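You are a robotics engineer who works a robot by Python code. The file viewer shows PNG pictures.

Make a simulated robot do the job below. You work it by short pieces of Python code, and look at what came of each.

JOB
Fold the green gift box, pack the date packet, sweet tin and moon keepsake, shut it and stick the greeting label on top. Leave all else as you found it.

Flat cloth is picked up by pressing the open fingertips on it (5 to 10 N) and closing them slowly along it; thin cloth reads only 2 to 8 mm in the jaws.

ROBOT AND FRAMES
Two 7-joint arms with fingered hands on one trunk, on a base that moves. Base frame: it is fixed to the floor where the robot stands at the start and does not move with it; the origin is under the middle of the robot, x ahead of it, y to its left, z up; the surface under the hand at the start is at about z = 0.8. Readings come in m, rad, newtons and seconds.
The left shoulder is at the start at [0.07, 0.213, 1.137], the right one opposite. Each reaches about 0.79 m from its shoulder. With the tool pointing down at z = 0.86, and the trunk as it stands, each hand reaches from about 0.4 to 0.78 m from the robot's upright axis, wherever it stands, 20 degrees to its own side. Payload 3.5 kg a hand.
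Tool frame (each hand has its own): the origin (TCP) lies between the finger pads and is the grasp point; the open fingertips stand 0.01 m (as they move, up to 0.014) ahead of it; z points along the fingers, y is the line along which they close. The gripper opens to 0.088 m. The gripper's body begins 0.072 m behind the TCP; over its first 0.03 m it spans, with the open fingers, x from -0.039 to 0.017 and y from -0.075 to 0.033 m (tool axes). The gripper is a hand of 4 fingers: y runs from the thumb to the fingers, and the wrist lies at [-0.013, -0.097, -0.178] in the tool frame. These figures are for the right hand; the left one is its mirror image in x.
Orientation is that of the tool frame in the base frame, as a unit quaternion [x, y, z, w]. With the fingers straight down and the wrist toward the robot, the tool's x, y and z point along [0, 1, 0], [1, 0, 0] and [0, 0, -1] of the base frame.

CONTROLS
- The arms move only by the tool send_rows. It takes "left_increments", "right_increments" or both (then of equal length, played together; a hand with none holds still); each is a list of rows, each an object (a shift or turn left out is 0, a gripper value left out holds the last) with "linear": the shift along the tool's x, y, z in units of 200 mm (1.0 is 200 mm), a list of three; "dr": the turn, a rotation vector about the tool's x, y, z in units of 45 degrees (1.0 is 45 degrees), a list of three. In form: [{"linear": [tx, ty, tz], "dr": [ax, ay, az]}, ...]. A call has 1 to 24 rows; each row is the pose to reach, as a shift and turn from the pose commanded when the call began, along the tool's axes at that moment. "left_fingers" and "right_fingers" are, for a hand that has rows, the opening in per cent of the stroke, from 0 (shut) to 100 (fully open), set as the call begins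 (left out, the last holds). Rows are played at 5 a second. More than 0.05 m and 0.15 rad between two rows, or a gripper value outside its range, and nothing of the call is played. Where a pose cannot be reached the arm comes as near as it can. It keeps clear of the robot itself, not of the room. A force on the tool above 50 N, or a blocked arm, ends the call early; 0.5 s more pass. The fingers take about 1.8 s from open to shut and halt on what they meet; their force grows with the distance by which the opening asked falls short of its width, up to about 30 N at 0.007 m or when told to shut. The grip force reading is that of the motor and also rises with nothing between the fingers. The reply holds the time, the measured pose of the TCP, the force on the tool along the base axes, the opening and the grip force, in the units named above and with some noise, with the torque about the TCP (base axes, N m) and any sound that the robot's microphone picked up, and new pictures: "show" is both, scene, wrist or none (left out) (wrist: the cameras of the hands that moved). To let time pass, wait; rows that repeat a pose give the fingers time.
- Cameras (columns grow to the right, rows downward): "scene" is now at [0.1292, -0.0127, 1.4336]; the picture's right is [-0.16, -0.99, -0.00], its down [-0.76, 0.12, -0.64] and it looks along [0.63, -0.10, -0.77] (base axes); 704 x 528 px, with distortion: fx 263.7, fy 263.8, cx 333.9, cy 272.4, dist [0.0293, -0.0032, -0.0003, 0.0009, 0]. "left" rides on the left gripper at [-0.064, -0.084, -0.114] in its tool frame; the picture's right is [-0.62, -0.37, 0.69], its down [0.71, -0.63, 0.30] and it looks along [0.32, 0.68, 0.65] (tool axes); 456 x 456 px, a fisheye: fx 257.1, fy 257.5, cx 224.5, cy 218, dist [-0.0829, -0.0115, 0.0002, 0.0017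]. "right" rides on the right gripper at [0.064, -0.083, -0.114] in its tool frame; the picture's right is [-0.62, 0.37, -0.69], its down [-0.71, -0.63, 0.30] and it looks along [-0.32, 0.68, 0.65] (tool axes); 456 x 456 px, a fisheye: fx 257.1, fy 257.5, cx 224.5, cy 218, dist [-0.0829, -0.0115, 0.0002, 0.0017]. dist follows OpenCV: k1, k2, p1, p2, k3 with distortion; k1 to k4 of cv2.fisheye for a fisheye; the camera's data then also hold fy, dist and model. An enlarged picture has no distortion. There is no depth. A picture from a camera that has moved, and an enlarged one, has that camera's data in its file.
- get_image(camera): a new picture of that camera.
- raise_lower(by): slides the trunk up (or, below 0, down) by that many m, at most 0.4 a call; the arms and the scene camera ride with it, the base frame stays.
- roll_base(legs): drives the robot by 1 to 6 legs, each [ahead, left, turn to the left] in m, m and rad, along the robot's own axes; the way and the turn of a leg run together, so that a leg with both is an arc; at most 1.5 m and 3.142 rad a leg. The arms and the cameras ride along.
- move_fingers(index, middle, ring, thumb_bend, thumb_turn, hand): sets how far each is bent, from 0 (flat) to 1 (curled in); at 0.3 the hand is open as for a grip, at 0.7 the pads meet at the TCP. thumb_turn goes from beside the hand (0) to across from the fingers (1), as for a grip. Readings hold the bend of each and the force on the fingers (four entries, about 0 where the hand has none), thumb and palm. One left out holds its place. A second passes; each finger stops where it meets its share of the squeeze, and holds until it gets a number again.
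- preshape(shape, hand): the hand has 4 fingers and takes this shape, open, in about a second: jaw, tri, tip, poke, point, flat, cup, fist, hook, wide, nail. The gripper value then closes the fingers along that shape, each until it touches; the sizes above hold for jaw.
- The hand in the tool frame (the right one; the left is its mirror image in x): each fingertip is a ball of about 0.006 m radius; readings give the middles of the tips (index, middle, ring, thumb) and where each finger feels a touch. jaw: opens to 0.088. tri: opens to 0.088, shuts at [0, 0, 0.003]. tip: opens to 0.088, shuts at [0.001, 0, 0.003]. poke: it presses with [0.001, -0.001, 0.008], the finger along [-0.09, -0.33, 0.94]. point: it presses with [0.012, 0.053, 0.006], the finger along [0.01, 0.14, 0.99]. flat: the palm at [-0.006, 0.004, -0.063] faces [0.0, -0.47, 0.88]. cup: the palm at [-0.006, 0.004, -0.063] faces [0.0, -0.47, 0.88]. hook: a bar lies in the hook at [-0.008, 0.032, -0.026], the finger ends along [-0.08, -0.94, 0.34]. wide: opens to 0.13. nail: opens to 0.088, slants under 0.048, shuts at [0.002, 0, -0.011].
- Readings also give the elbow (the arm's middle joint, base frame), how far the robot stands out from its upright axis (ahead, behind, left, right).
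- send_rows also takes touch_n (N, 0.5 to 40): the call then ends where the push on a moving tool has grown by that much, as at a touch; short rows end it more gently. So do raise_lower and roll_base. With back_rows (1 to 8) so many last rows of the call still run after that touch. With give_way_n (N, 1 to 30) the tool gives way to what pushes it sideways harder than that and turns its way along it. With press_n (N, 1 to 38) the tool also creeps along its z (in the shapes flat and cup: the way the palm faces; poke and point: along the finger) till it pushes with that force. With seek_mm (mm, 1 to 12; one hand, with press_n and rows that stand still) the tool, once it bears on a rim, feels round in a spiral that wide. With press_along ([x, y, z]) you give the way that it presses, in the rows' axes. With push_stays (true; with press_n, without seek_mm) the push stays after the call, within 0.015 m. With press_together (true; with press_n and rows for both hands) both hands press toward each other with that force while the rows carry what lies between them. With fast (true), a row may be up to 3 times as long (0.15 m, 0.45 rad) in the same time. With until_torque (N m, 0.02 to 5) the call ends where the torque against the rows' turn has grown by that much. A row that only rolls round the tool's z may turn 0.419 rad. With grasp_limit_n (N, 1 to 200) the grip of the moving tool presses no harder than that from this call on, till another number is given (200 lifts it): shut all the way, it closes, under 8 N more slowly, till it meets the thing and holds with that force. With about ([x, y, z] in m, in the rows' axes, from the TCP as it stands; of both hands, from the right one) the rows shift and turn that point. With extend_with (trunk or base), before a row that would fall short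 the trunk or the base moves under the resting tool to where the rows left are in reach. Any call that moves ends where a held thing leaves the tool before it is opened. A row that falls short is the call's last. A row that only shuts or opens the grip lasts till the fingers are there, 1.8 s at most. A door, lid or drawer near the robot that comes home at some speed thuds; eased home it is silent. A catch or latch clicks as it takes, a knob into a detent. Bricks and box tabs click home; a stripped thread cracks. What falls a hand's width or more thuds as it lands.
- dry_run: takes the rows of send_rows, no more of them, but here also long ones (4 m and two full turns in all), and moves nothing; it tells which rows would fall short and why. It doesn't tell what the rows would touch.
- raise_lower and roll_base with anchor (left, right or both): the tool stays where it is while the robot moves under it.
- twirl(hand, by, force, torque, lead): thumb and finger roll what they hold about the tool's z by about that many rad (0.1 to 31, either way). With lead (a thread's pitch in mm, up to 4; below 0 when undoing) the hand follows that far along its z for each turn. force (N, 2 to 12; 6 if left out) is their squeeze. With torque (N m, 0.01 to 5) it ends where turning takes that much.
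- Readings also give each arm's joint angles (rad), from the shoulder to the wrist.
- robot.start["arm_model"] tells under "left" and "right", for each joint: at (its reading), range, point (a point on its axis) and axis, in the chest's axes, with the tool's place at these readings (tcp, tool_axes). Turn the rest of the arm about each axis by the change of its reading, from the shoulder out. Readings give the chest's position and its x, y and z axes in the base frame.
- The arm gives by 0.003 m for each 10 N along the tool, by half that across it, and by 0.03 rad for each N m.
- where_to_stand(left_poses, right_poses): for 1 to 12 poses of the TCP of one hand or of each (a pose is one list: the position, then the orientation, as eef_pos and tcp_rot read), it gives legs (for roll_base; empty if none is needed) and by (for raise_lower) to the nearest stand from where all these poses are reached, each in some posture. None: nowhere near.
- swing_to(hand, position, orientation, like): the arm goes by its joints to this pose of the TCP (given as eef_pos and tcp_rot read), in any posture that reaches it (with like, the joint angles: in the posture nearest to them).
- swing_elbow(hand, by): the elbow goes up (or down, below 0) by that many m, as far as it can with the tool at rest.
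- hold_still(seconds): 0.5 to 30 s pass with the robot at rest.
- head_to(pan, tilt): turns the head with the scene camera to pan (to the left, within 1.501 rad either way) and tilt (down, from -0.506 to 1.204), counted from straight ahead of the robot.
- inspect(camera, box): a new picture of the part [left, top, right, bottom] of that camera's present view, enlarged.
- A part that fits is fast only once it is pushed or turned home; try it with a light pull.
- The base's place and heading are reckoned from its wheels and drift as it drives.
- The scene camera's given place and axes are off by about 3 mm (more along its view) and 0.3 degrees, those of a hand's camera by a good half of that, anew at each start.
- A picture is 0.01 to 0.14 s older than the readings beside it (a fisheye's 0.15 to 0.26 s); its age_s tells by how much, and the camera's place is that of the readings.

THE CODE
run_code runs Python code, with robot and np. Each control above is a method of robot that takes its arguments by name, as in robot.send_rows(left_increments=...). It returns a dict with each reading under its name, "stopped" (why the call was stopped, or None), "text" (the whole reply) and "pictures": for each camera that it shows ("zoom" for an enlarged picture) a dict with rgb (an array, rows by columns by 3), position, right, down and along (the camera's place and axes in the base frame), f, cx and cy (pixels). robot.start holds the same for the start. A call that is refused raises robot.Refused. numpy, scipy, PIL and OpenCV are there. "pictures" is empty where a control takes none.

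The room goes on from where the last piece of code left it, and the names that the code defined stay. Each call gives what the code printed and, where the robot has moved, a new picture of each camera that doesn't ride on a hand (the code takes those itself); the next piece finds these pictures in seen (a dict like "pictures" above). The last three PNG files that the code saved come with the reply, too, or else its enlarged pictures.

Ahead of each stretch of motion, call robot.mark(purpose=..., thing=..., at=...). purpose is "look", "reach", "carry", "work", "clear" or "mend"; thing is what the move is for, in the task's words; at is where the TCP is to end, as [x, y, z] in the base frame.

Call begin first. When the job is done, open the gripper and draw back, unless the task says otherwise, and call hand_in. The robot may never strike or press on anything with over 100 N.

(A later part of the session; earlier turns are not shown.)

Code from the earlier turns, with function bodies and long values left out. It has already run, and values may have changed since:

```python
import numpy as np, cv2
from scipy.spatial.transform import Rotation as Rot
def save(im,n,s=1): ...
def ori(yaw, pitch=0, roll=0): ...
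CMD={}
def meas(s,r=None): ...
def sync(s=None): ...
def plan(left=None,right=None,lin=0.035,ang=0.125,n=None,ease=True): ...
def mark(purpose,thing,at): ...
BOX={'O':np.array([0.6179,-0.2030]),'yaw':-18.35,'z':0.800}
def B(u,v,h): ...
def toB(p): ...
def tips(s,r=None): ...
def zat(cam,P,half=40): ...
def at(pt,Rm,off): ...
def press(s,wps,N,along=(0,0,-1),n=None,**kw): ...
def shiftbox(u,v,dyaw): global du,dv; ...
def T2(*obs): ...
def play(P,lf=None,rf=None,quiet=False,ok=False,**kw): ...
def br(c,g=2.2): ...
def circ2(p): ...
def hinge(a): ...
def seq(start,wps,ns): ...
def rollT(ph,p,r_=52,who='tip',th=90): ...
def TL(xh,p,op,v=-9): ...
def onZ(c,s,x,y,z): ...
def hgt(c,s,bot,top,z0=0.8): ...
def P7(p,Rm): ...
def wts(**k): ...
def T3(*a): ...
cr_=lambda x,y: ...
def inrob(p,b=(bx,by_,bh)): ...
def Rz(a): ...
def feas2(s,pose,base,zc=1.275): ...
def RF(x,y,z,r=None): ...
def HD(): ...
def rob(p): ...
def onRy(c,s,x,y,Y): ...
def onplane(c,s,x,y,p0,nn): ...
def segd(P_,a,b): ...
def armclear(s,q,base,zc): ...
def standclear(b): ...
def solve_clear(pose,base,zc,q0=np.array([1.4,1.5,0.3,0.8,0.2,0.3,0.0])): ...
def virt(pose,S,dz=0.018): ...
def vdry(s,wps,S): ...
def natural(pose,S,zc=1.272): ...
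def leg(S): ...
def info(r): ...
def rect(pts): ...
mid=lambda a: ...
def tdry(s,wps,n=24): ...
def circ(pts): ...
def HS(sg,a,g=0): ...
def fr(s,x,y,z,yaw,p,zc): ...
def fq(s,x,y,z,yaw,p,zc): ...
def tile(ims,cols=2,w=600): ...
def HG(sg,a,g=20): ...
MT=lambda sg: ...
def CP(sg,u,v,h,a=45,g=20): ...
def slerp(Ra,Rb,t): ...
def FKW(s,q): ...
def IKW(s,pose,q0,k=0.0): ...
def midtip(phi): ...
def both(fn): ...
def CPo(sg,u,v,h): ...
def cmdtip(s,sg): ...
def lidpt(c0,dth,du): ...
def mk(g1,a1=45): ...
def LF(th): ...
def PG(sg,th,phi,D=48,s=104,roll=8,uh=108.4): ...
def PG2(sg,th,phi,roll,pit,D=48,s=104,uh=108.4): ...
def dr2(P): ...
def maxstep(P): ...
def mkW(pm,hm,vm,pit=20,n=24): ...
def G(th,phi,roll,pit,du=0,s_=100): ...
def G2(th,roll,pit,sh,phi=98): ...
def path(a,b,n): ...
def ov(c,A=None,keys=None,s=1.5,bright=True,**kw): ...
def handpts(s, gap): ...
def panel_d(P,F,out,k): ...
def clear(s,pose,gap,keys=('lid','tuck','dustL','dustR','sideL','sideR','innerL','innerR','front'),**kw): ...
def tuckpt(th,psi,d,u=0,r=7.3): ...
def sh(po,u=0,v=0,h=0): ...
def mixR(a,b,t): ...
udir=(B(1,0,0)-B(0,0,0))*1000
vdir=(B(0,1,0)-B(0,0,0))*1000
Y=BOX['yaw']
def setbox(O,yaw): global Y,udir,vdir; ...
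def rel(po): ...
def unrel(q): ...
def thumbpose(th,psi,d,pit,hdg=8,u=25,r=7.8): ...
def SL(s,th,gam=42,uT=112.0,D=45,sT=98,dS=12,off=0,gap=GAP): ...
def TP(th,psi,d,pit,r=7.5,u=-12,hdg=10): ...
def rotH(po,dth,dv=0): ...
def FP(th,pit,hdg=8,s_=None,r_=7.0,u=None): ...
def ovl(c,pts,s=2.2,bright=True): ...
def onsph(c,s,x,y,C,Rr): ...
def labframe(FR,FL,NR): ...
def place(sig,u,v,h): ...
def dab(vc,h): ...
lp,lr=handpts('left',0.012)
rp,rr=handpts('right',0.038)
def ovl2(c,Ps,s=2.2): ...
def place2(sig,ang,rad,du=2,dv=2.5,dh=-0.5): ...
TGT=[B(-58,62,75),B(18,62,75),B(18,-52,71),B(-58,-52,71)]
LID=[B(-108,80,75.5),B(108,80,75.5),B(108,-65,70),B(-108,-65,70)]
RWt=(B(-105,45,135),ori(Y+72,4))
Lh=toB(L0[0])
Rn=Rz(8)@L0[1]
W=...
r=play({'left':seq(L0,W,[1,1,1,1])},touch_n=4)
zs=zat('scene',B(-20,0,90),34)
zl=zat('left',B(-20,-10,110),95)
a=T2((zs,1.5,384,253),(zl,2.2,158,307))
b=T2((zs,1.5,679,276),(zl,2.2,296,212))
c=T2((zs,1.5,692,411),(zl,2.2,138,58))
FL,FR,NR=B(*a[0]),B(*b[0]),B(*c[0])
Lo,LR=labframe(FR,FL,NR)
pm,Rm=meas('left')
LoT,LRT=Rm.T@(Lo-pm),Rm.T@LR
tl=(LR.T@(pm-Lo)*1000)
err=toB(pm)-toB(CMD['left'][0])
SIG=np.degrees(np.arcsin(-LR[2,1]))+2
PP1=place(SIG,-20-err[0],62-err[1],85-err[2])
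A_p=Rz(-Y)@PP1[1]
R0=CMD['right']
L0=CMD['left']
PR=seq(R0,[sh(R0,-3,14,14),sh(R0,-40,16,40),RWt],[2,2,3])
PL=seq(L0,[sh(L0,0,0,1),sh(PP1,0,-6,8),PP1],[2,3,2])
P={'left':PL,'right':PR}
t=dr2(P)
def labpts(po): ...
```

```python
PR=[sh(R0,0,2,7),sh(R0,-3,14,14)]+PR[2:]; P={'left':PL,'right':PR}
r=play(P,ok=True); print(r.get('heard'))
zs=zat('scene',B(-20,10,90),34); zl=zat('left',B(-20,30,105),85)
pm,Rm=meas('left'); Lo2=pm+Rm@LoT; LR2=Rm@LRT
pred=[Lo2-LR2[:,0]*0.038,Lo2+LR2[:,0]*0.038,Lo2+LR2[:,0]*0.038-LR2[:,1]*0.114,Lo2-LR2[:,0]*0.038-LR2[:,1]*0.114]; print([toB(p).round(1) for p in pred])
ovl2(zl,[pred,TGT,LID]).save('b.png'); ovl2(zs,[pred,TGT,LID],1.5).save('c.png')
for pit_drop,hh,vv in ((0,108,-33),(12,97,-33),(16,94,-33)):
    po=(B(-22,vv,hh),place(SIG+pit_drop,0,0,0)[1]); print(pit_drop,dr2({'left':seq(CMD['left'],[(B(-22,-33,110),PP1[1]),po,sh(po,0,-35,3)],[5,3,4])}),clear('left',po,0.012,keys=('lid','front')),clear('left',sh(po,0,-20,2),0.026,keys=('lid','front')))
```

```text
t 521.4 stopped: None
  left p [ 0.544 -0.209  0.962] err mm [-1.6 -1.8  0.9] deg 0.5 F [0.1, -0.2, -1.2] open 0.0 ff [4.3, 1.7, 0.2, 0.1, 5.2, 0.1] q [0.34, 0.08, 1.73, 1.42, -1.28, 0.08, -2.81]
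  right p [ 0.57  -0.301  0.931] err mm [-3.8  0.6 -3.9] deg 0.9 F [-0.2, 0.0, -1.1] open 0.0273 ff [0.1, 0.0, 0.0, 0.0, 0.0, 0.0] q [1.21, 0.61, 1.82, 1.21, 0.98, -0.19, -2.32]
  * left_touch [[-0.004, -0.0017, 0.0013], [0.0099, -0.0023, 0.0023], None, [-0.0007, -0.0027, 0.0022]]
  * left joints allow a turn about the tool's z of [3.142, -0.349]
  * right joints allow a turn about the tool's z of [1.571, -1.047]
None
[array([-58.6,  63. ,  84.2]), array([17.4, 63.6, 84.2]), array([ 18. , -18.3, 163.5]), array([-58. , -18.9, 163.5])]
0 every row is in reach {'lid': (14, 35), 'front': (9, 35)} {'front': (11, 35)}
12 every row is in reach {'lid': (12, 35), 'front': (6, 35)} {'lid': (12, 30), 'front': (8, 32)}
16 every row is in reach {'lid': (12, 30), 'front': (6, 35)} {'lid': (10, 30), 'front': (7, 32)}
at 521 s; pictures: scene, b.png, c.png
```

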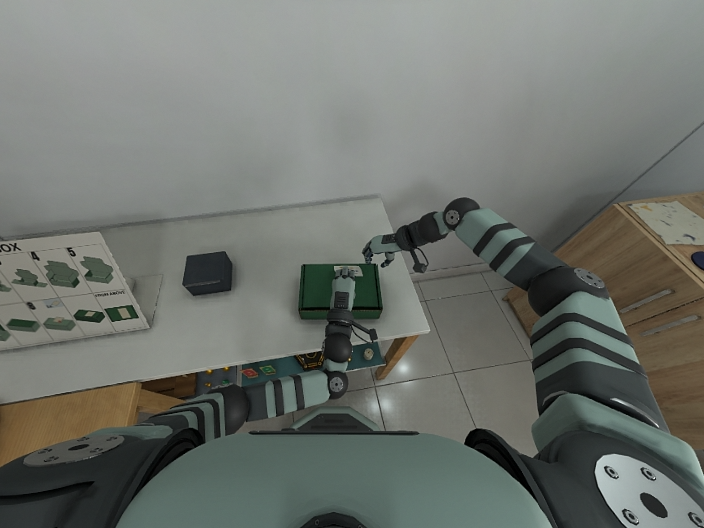

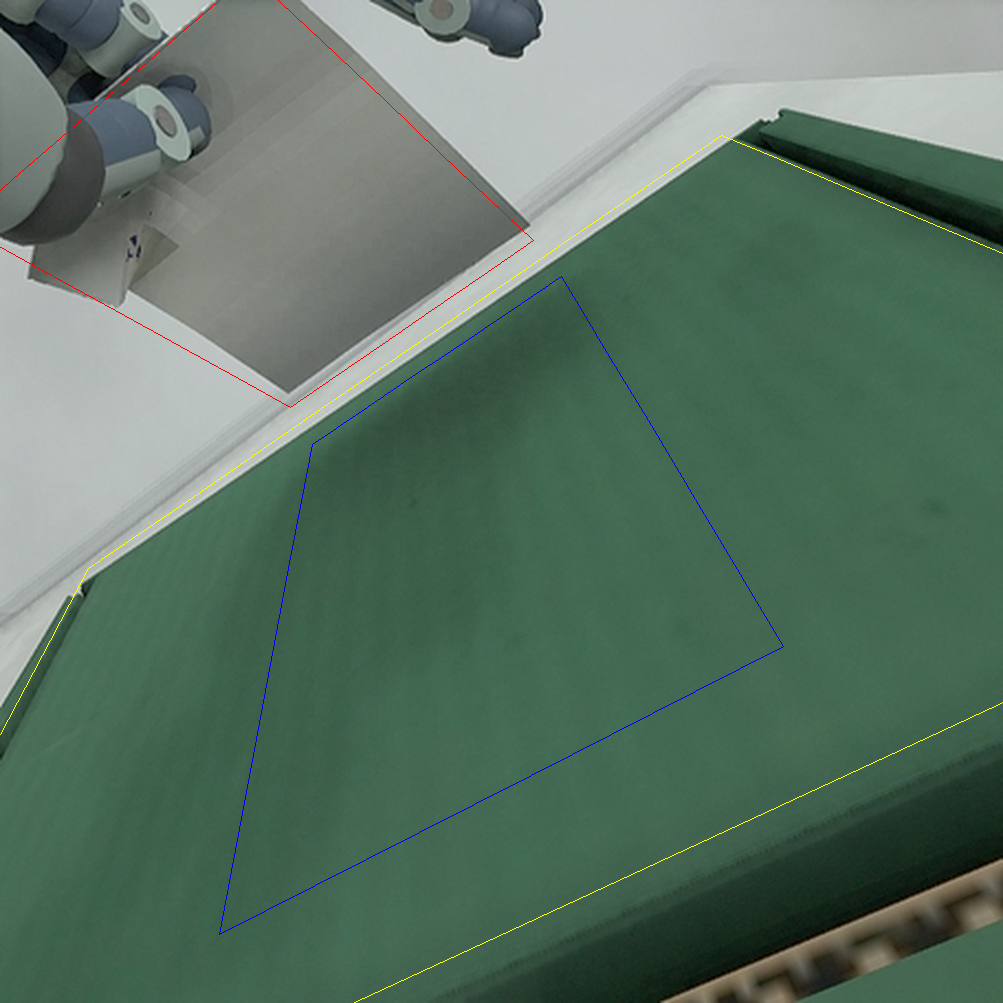

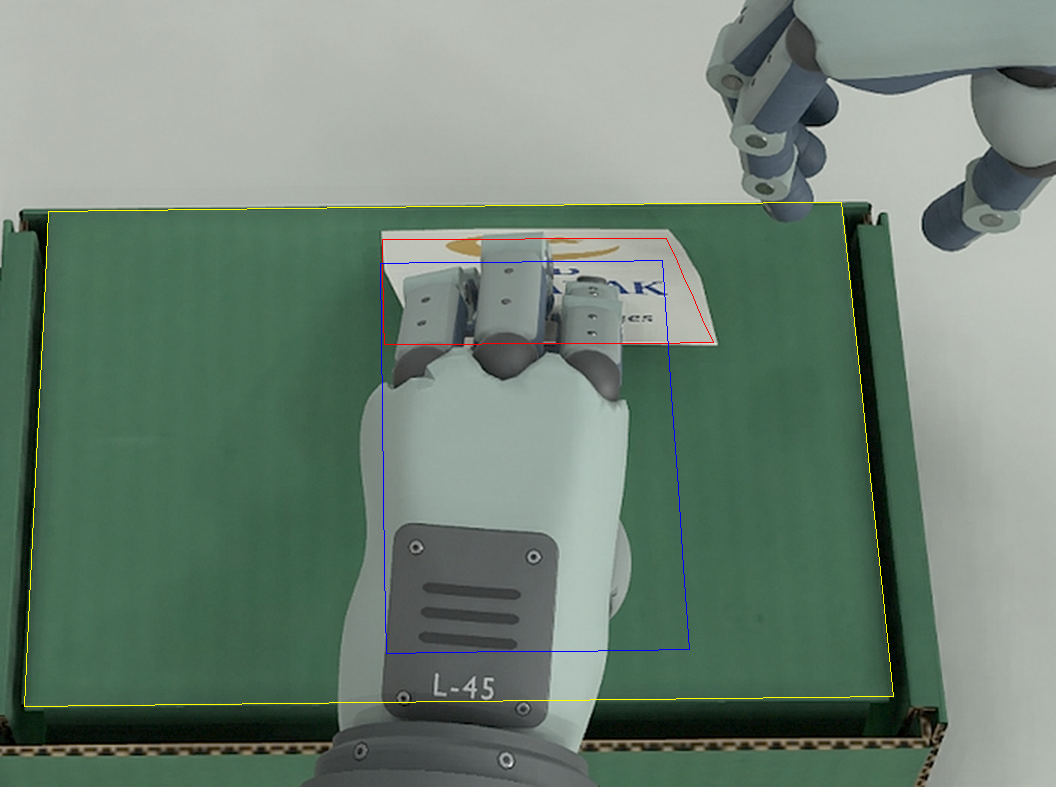

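```python
u0=toB(PP1[0])[0]
def lay(t):
    a=np.radians(46.3+(11.2-46.3)*t); rad=106.3-7.3*t**1.7; return (B(u0,63.0-rad*np.cos(a),74.5+rad*np.sin(a)),place(SIG+14*t**1.5,0,0,0)[1])
PL=[sh(CMD['left'],0,-1,-6)]+[lay(t) for t in np.linspace(0,1,9)]
print([toB(p[0]).round().tolist() for p in PL])
RD=Rot.from_rotvec(udir*np.radians(1.5)).as_matrix()@ori(Y+82,-0.3)
def dab(vc,h): return at(B(-39,vc-7,h),RD,np.array([0,-0.0195,0.002]))
for t in ([0.005,0.0195,0.0035],[-0.009,0.0195,0.0035],[-0.023,0.0198,0.0],[0,-0.0195,0.002]): print(toB(dab(43,81)[0]+RD@np.array(t)).round(1))
PR=[CMD['right']]*2+plan(right=[sh(dab(43,122),-35,4,0),dab(43,100)],n=len(PL)-2)['right']
P={'left':PL,'right':PR}; t=dr2(P); print(t,maxstep(P))
hh=lambda pl,po: round((np.linalg.norm((pl[0]+lp@pl[1].T)[:,None]-(po[0]+rp@po[1].T)[None],axis=2)-lr[:,None]-rr[None]).min()*1000)
print([hh(pl,po) for pl,po in zip(PL,PR)],hh(PL[-1],dab(10,80)),hh(PL[-1],dab(10,92)),clear('left',PL[-1],0.012,keys=('lid','front')))
print(dr2({'right':PR+seq(PR[-1],[dab(43,77),dab(10,77),dab(-33,76)],[2,2,2])}))
if 'every row' in t and max(maxstep(P))<0.15:
    mark('carry','greeting label',PL[-1][0])
    r=play(P,ok=True); print(r.get('heard')); print(tips('left'),tips('right'))
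    zr=zat('right',B(-20,10,80),110); zl=zat('left',B(-20,-20,85),95); zs=zat('scene',B(-20,10,80),34)
    ovl2(zr,[TGT,LID]).save('a.png'); ovl2(zl,[TGT,LID]).save('b.png'); ovl2(zs,[TGT,LID],1.5).save('c.png')
```

```text
[[-23.0, -10.0, 155.0], [-23.0, -10.0, 151.0], [-23.0, -16.0, 145.0], [-23.0, -21.0, 139.0], [-23.0, -25.0, 132.0], [-23.0, -28.0, 125.0], [-23.0, -31.0, 117.0], [-23.0, -33.0, 109.0], [-23.0, -34.0, 102.0], [-23.0, -34.0, 94.0]]
[ 0.3 36.4 79.3]
[-1.6 50.3 78.9]
[-3.3 64.3 82.1]
[-39.  36.  81.]
every row is in reach [np.float64(0.044), np.float64(0.051)]
[55, 56, 56, 54, 52, 52, 52, 51, 50, 50] 17 17 {'lid': (11, 35), 'front': (4, 35)}
every row is in reach
t 524.4 stopped: None
  left p [ 0.52  -0.2    0.895] err mm [-1.7 -0.7  1.8] deg 0.9 F [-1.1, -0.2, 0.4] open 0.0 ff [3.9, 1.0, 2.1, 0.0, 6.5, 0.0] q [0.25, 0.09, 1.76, 1.41, -1.2, 0.23, -2.78]
  right p [ 0.59  -0.217  0.897] err mm [-1.7  0.3 -4.7] deg 1.0 F [-0.6, 0.7, 0.1] open 0.0273 ff [0.1, 0.0, 0.0, 0.0, 0.0, 0.0] q [1.26, 0.28, 1.68, 0.91, 1.01, -0.24, -2.41]
  * left_touch [[-0.0051, -0.0025, 0.0019], [0.0093, -0.004, 0.0017], [0.0239, -0.0044, 0.0013], [0.0001, -0.0044, 0.0022]]
  * left joints allow a turn about the tool's z of [3.316, -0.349]
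  * right joints allow a turn about the tool's z of [2.967, -0.175]
None
[[-28.  -32.9  94.4]
 [-15.3 -32.1  94.1]
 [ -0.8 -32.5  91.6]
 [-25.3 -39.8  88.6]] [[ -0.3  34.2  94.7]
 [ -2.4  48.5  93.4]
 [ -3.5  61.5  96. ]
 [-39.5  33.3  95.6]]
at 524 s; pictures: scene, a.png, b.png, c.png
```

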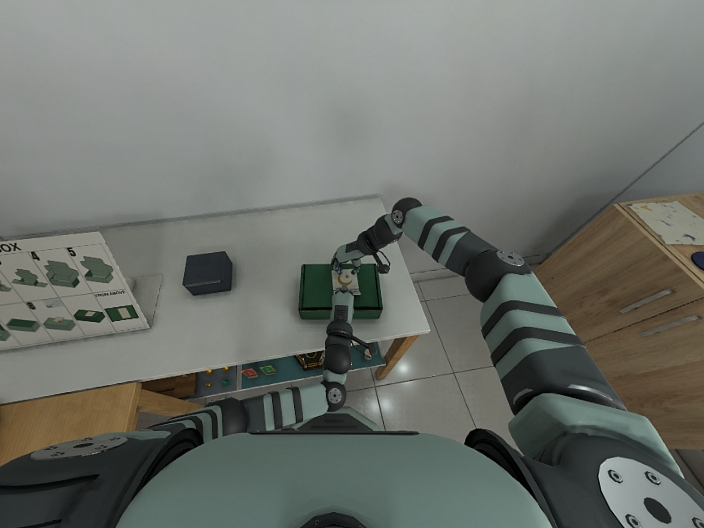

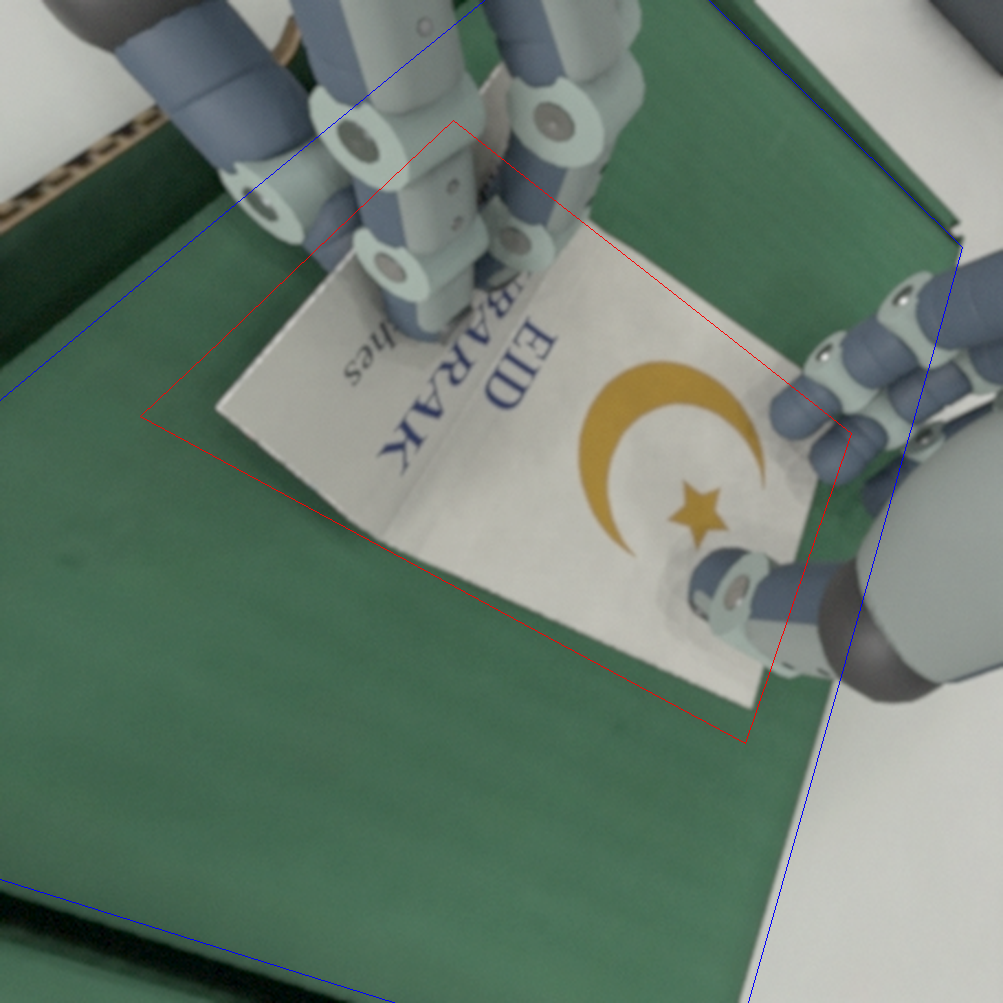

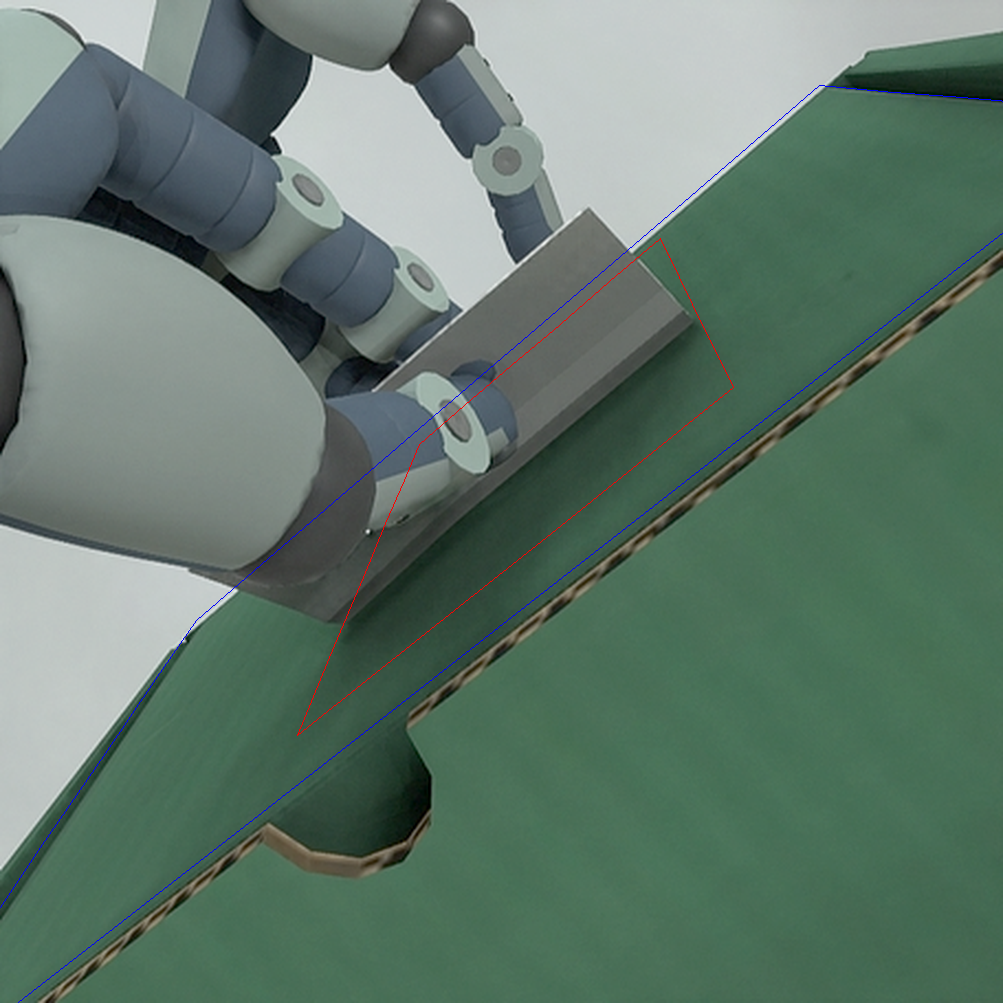

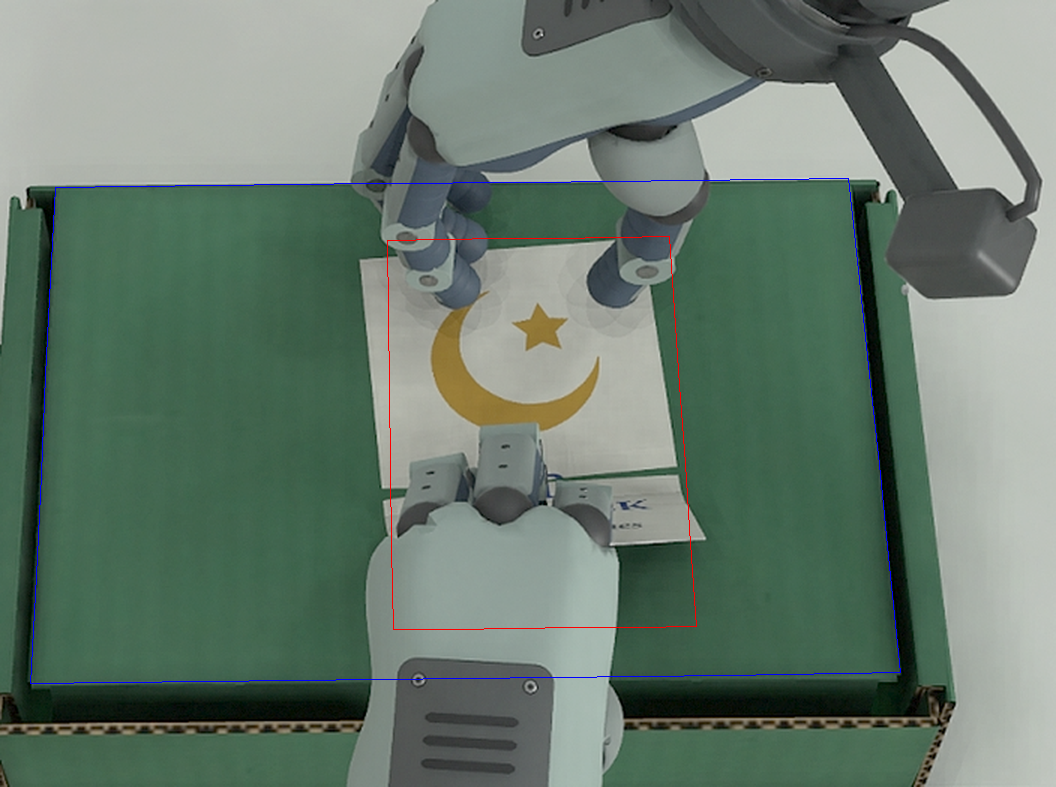

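```python
L0=CMD['left']; L1=(L0[0]+vdir*0.0025,Rz(-4.2)@L0[1])
P={'left':seq(L0,[L1],[3])}; t=dr2(P); print(t)
r=play(P,ok=True); print(r.get('heard'))
zr=zat('right',B(-20,10,80),110); zs=zat('scene',B(-20,10,80),34)
ovl2(zr,[TGT,LID]).save('a.png'); ovl2(zs,[TGT,LID],1.5).save('c.png')
```

```text
every row is in reach
t 525.4 stopped: None
  left p [ 0.522 -0.201  0.895] err mm [-2.1 -0.7  1.3] deg 0.4 F [-1.6, 0.2, 1.9] open 0.0 ff [4.7, 0.6, 1.1, 0.0, 6.7, 0.0] q [0.28, 0.15, 1.74, 1.45, -1.14, 0.24, -2.74]
  * left_touch [[-0.0052, -0.0018, 0.0027], [0.0084, -0.0042, 0.002], [0.0219, -0.0063, 0.0], [-0.0003, -0.0032, 0.0021]]
  * left joints allow a turn about the tool's z of [3.142, -0.524]
None
at 525 s; pictures: scene, a.png, c.png
```

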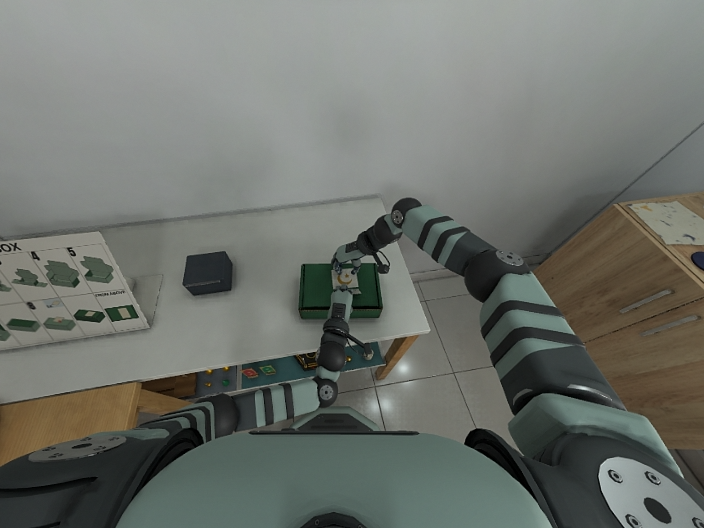

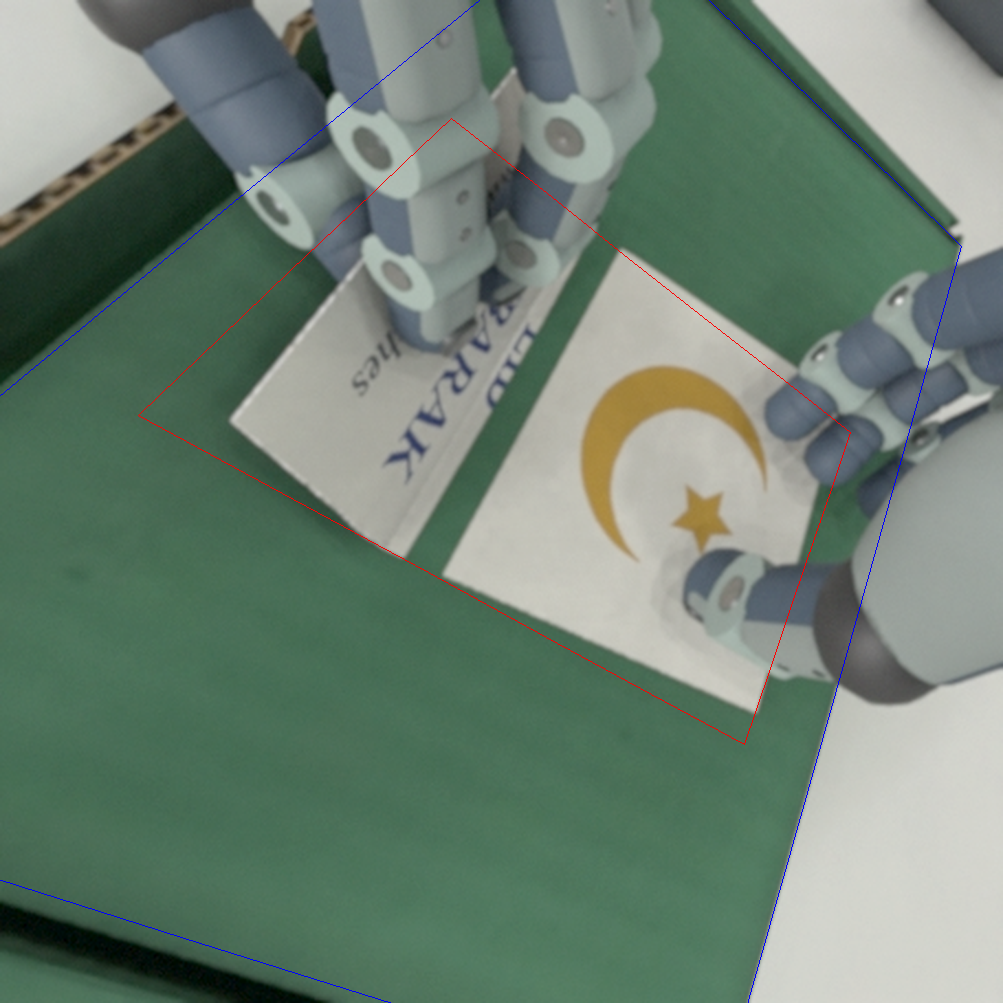

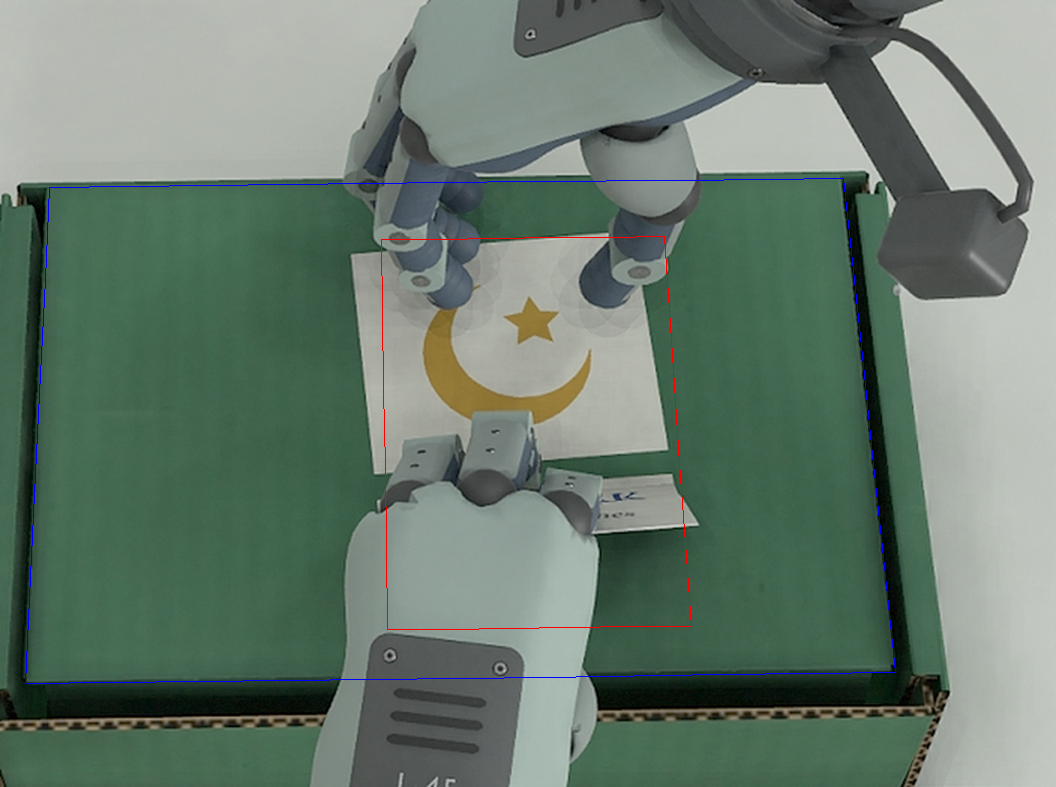

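```python
shiftbox(0.5,1,0); setbox(BOX['O'],BOX['yaw'])
TGT=[B(-58,62,75),B(18,62,75),B(18,-52,71),B(-58,-52,71)]; LID=[B(-108,80,75.5),B(108,80,75.5),B(108,-65,70),B(-108,-65,70)]
RD=Rot.from_rotvec(udir*np.radians(1.5)).as_matrix()@ori(Y+84,0.6)
def dab(vc,h,u=None): return at(B(-35+(vc-3)*0.066 if u is None else u,vc-7,h),RD,np.array([0,-0.0195,0.002]))
mark('work','greeting label (press it on)',dab(8,80)[0])
r=play({'right':seq(CMD['right'],[dab(41,87)],[2])},ok=True,quiet=True)
r=press('right',[CMD['right']],14,n=4,ok=True); print(r.get('heard')); print(tips('right'))
R0=CMD['right']; print(hh(CMD['left'],dab(9,80)))
r=play({'right':[sh(R0,0,-1,9),dab(24,96),dab(9,93),dab(9,86)]},ok=True,quiet=True)
r=press('right',[CMD['right']],14,n=4,ok=True); print(r.get('heard')); print(tips('right'),r['left_force'],r['left_finger forces'])
zr=zat('right',B(-20,10,80),120); zs=zat('scene',B(-20,10,80),34)
ovl2(zr,[TGT,LID]).save('a.png'); ovl2(zs,[TGT,LID],1.5).save('c.png')
```

```text
{'O': array([ 0.562, -0.188]), 'yaw': np.float64(-16.66812739565401), 'z': 0.8}
t 527.2 stopped: None
  right p [ 0.59  -0.208  0.885] err mm [-2.6  2.5 -4.6] deg 0.5 F [-2.9, 0.8, 14.1] open 0.0273 ff [3.9, 6.9, 0.0, 0.1, 3.1, 0.0] q [1.24, 0.23, 1.64, 0.83, 0.97, -0.3, -2.47]
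  * left_mean force [0.54, 0.33, -0.54]
  * left_touch [[-0.0054, -0.0013, 0.0034], [0.0091, -0.0044, 0.002], [0.0233, -0.0061, -0.0001], [-0.0002, -0.0033, 0.0024]]
  * right_mean force [-1.61, 0.17, 10.27]
  * right_touch [[0.0039, 0.0194, 0.0099], [-0.0133, 0.0149, 0.0095], None, [0.0024, -0.0231, 0.0109]]
  * right joints allow a turn about the tool's z of [2.967, -0.175]
None
[[  8.1  29.4  82.6]
 [  4.2  43.7  82.9]
 [  5.9  56.8  84.2]
 [-31.1  30.   82.6]]
14
t 529.7 stopped: None
  right p [ 0.561 -0.204  0.883] err mm [-0.4 -0.4 -5.1] deg 0.6 F [-2.9, -1.5, 14.0] open 0.0276 ff [2.2, 6.4, 0.1, 0.0, 5.9, 0.1] q [1.19, 0.36, 1.68, 1.11, 0.95, -0.18, -2.38]
  * left_mean force [0.99, 1.14, -0.86]
  * left_touch [[-0.0066, -0.0033, 0.0029], [0.0073, -0.004, 0.0019], [0.0229, -0.0055, 0.0008], [-0.0001, -0.0037, 0.0018]]
  * right_mean force [-1.76, -0.58, 11.59]
  * right_touch [[0.0044, 0.0185, 0.0096], [-0.014, 0.0165, 0.0097], None, [0.0011, -0.0228, 0.0106]]
  * right joints allow a turn about the tool's z of [3.142, -0.873]
None
[[  2.5   0.7  79.7]
 [ -0.3  14.7  80.6]
 [  1.8  27.6  82.7]
 [-36.9   1.9  81.8]] [1.9, 2.4, -1.2] [5.3, 0.9, 0.8, 0.0, 6.6, 0.0]
at 530 s; pictures: scene, a.png, c.png
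```

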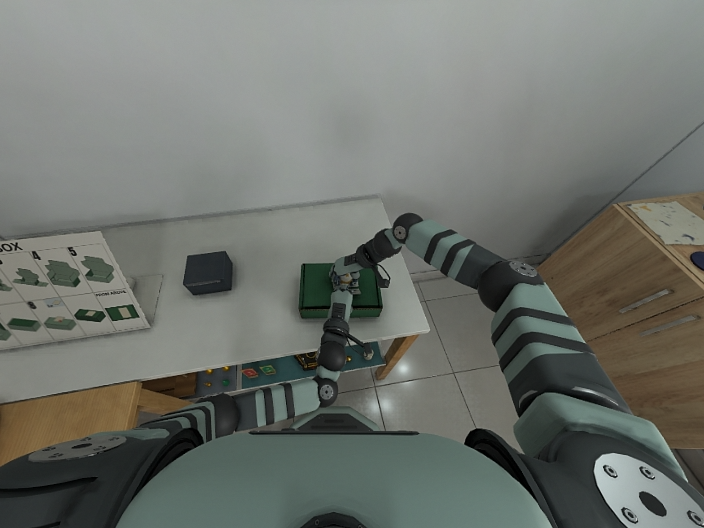

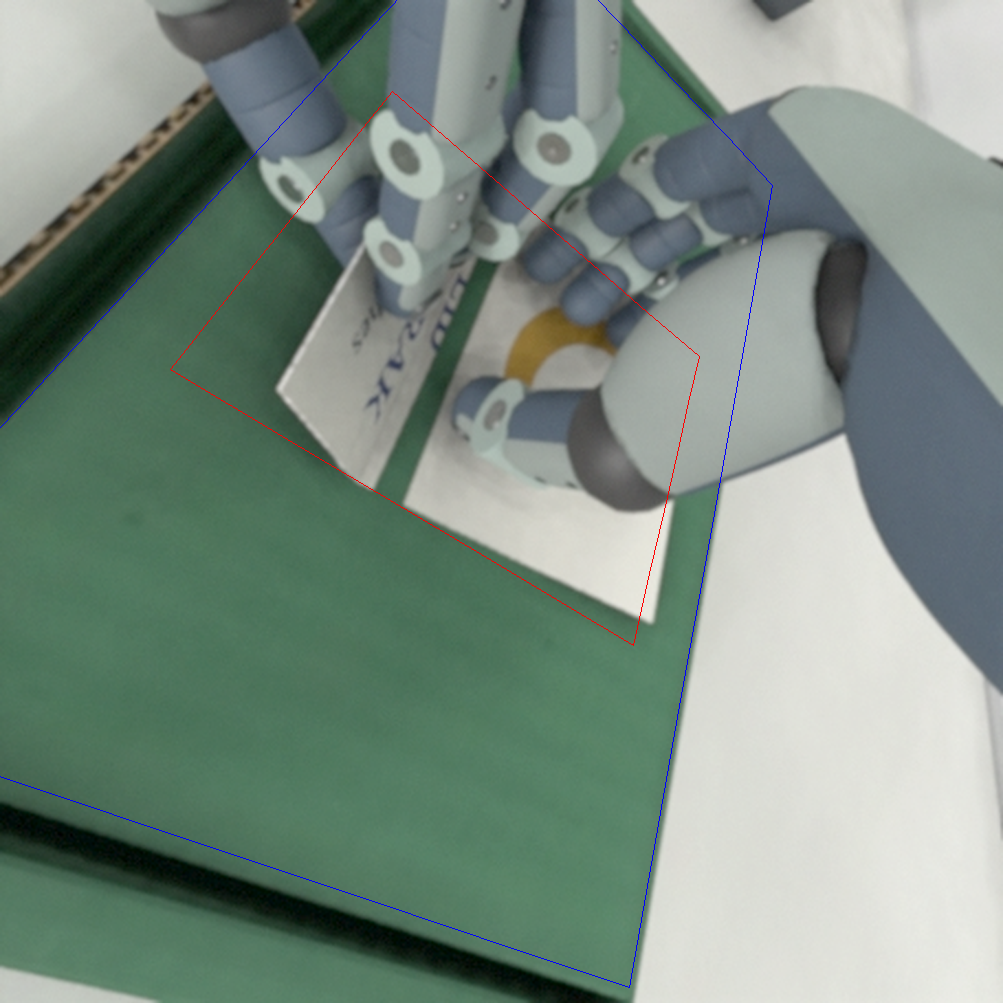

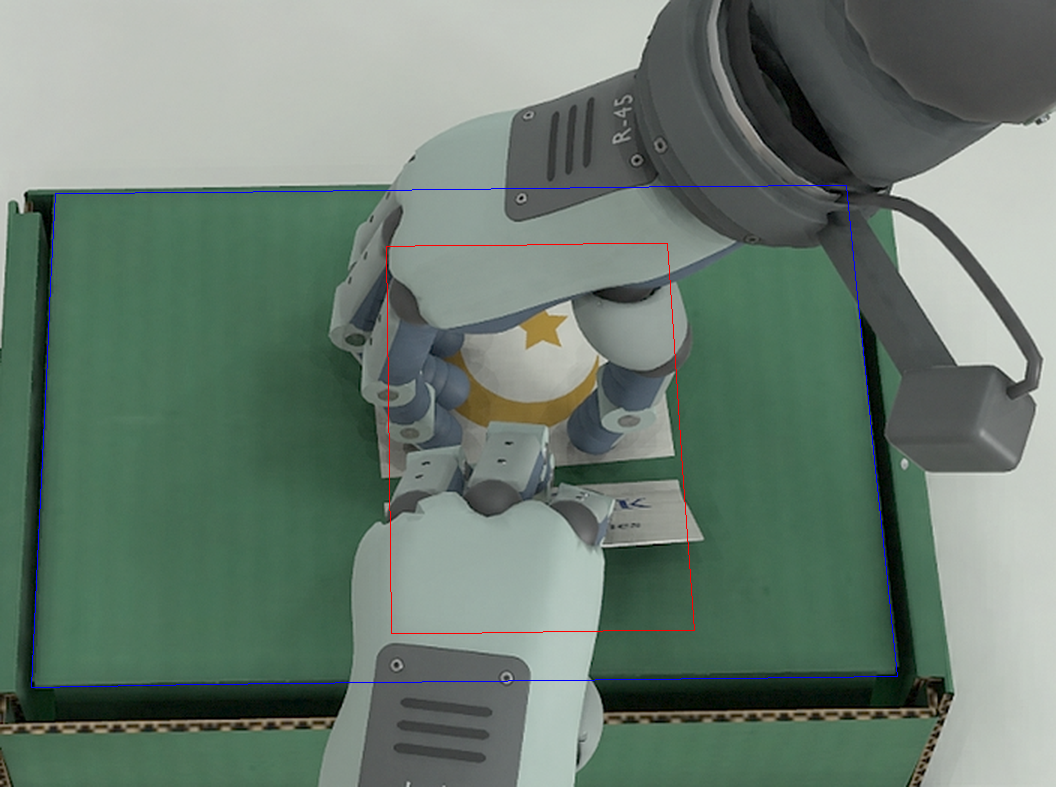

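```python
mark('clear','greeting label',sh(CMD['left'],0,-40,8)[0])
r=play({'left':[CMD['left']]},lf=10,ok=True); print(r.get('heard'),r['left_bend'],r['right_finger forces']); print(tips('left'))
zl=zat('left',B(-20,-35,85),80); zr=zat('right',B(-25,-40,85),70)
save(br(zl,1.8),'a.png',2.2); save(br(zr,1.7),'b.png',2.2)
```

```text
t 532.1 stopped: None
  left p [ 0.522 -0.201  0.896] err mm [-1.6 -0.4  2.2] deg 0.3 F [-0.8, 0.0, 0.3] open 0.0167 ff [0.1, 0.1, 0.1, 0.0, 0.3, 0.0] q [0.28, 0.15, 1.75, 1.44, -1.13, 0.24, -2.73]
  * left_mean force [0.56, 0.01, -0.46]
  * left_touch [None, None, None, [-0.0001, -0.01, 0.0009]]
  * right_mean force [-3.25, -1.84, 15.94]
  * right_touch [None, [-0.0129, 0.0171, 0.0092], None, [0.0031, -0.022, 0.0092]]
  * left joints allow a turn about the tool's z of [3.142, -0.524]
None [0.65, 0.64, 0.64, 0.61, 1.0] [0.0, 12.6, 0.0, 0.1, 3.1, 0.1]
[[-31.  -24.8 103.5]
 [-15.6 -23.  102.7]
 [ -2.1 -20.5 103.8]
 [-23.9 -43.3  82.9]]
at 532 s; pictures: scene, a.png, b.png
```

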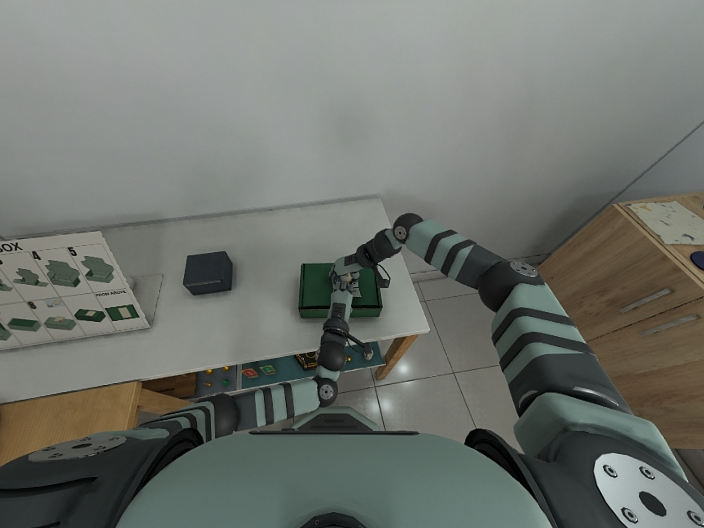

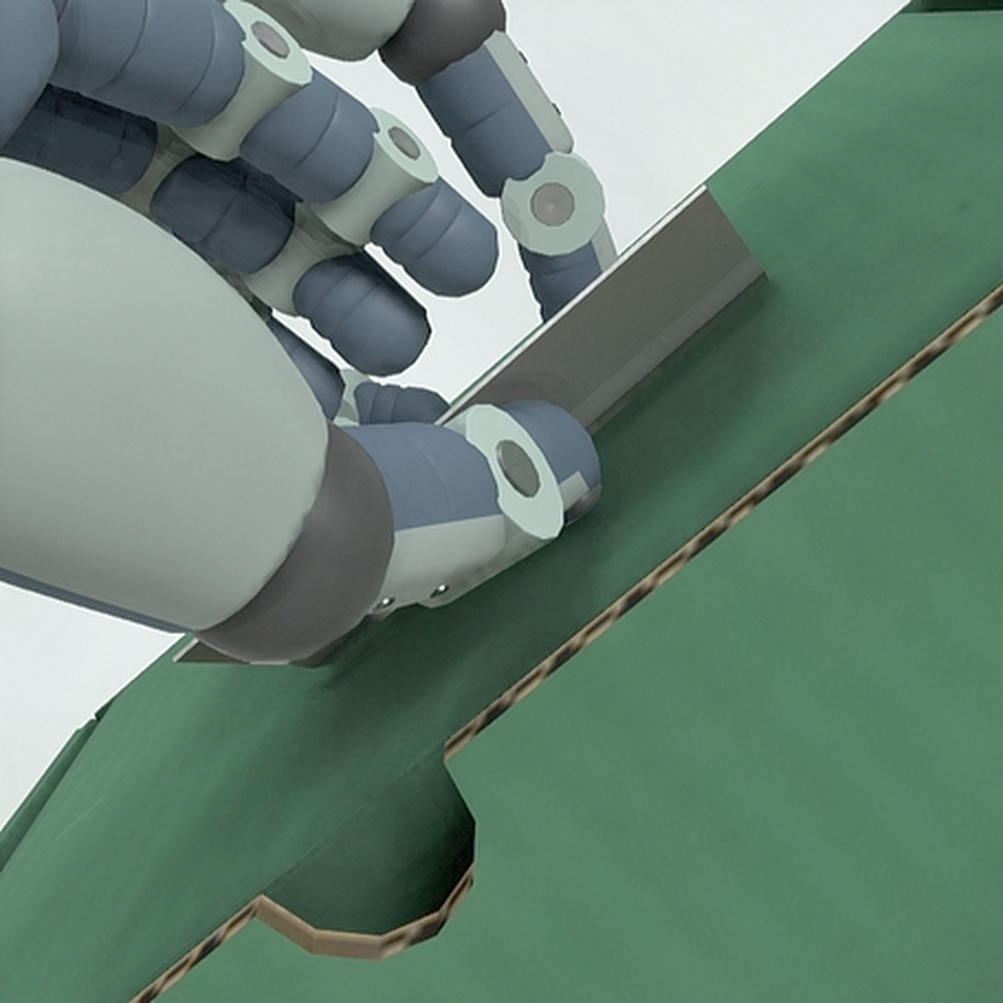

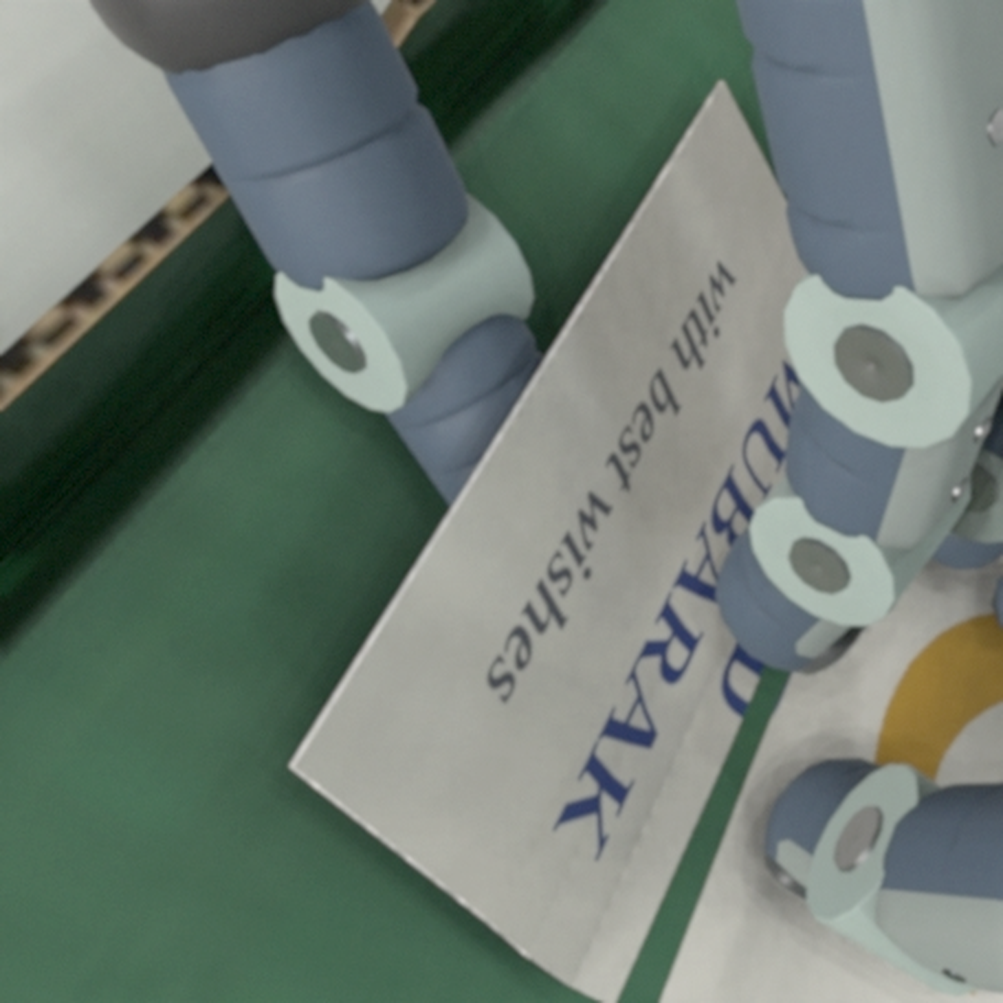

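```python
L0=CMD['left']
PL=[sh(L0,0,-4*i,0.5*i+0.5) for i in range(1,7)]
r=play({'left':PL},touch_n=3); print(r.get('heard'),r['right_finger forces']); print(tips('left'))
zl=zat('left',B(-20,-35,80),80); zr=zat('right',B(-25,-20,80),110); zs=zat('scene',B(-20,10,80),34)
save(br(zl,1.8),'a.png',2.2); ovl2(zr,[TGT,LID]).save('b.png'); ovl2(zs,[TGT,LID],1.5).save('c.png')
```

```text
t 533.8 stopped: None
  left p [ 0.5   -0.194  0.899] err mm [-0.8 -0.2  1.4] deg 0.3 F [-0.5, -1.0, -0.3] open 0.0143 ff [0.0, 0.0, 0.1, 0.0, 0.0, 0.0] q [0.25, 0.16, 1.7, 1.51, -1.2, 0.24, -2.79]
  * right_touch [None, [-0.0134, 0.0175, 0.0081], None, [0.0028, -0.0222, 0.0105]]
  * left joints allow a turn about the tool's z of [3.316, -0.524]
None [0.1, 12.2, 0.1, 0.1, 3.6, 0.0]
[[-30.6 -48.1 106.2]
 [-15.2 -46.3 105.4]
 [ -1.6 -43.8 106.5]
 [-23.4 -63.2  87.5]]
at 534 s; pictures: scene, a.png, b.png, c.png
```

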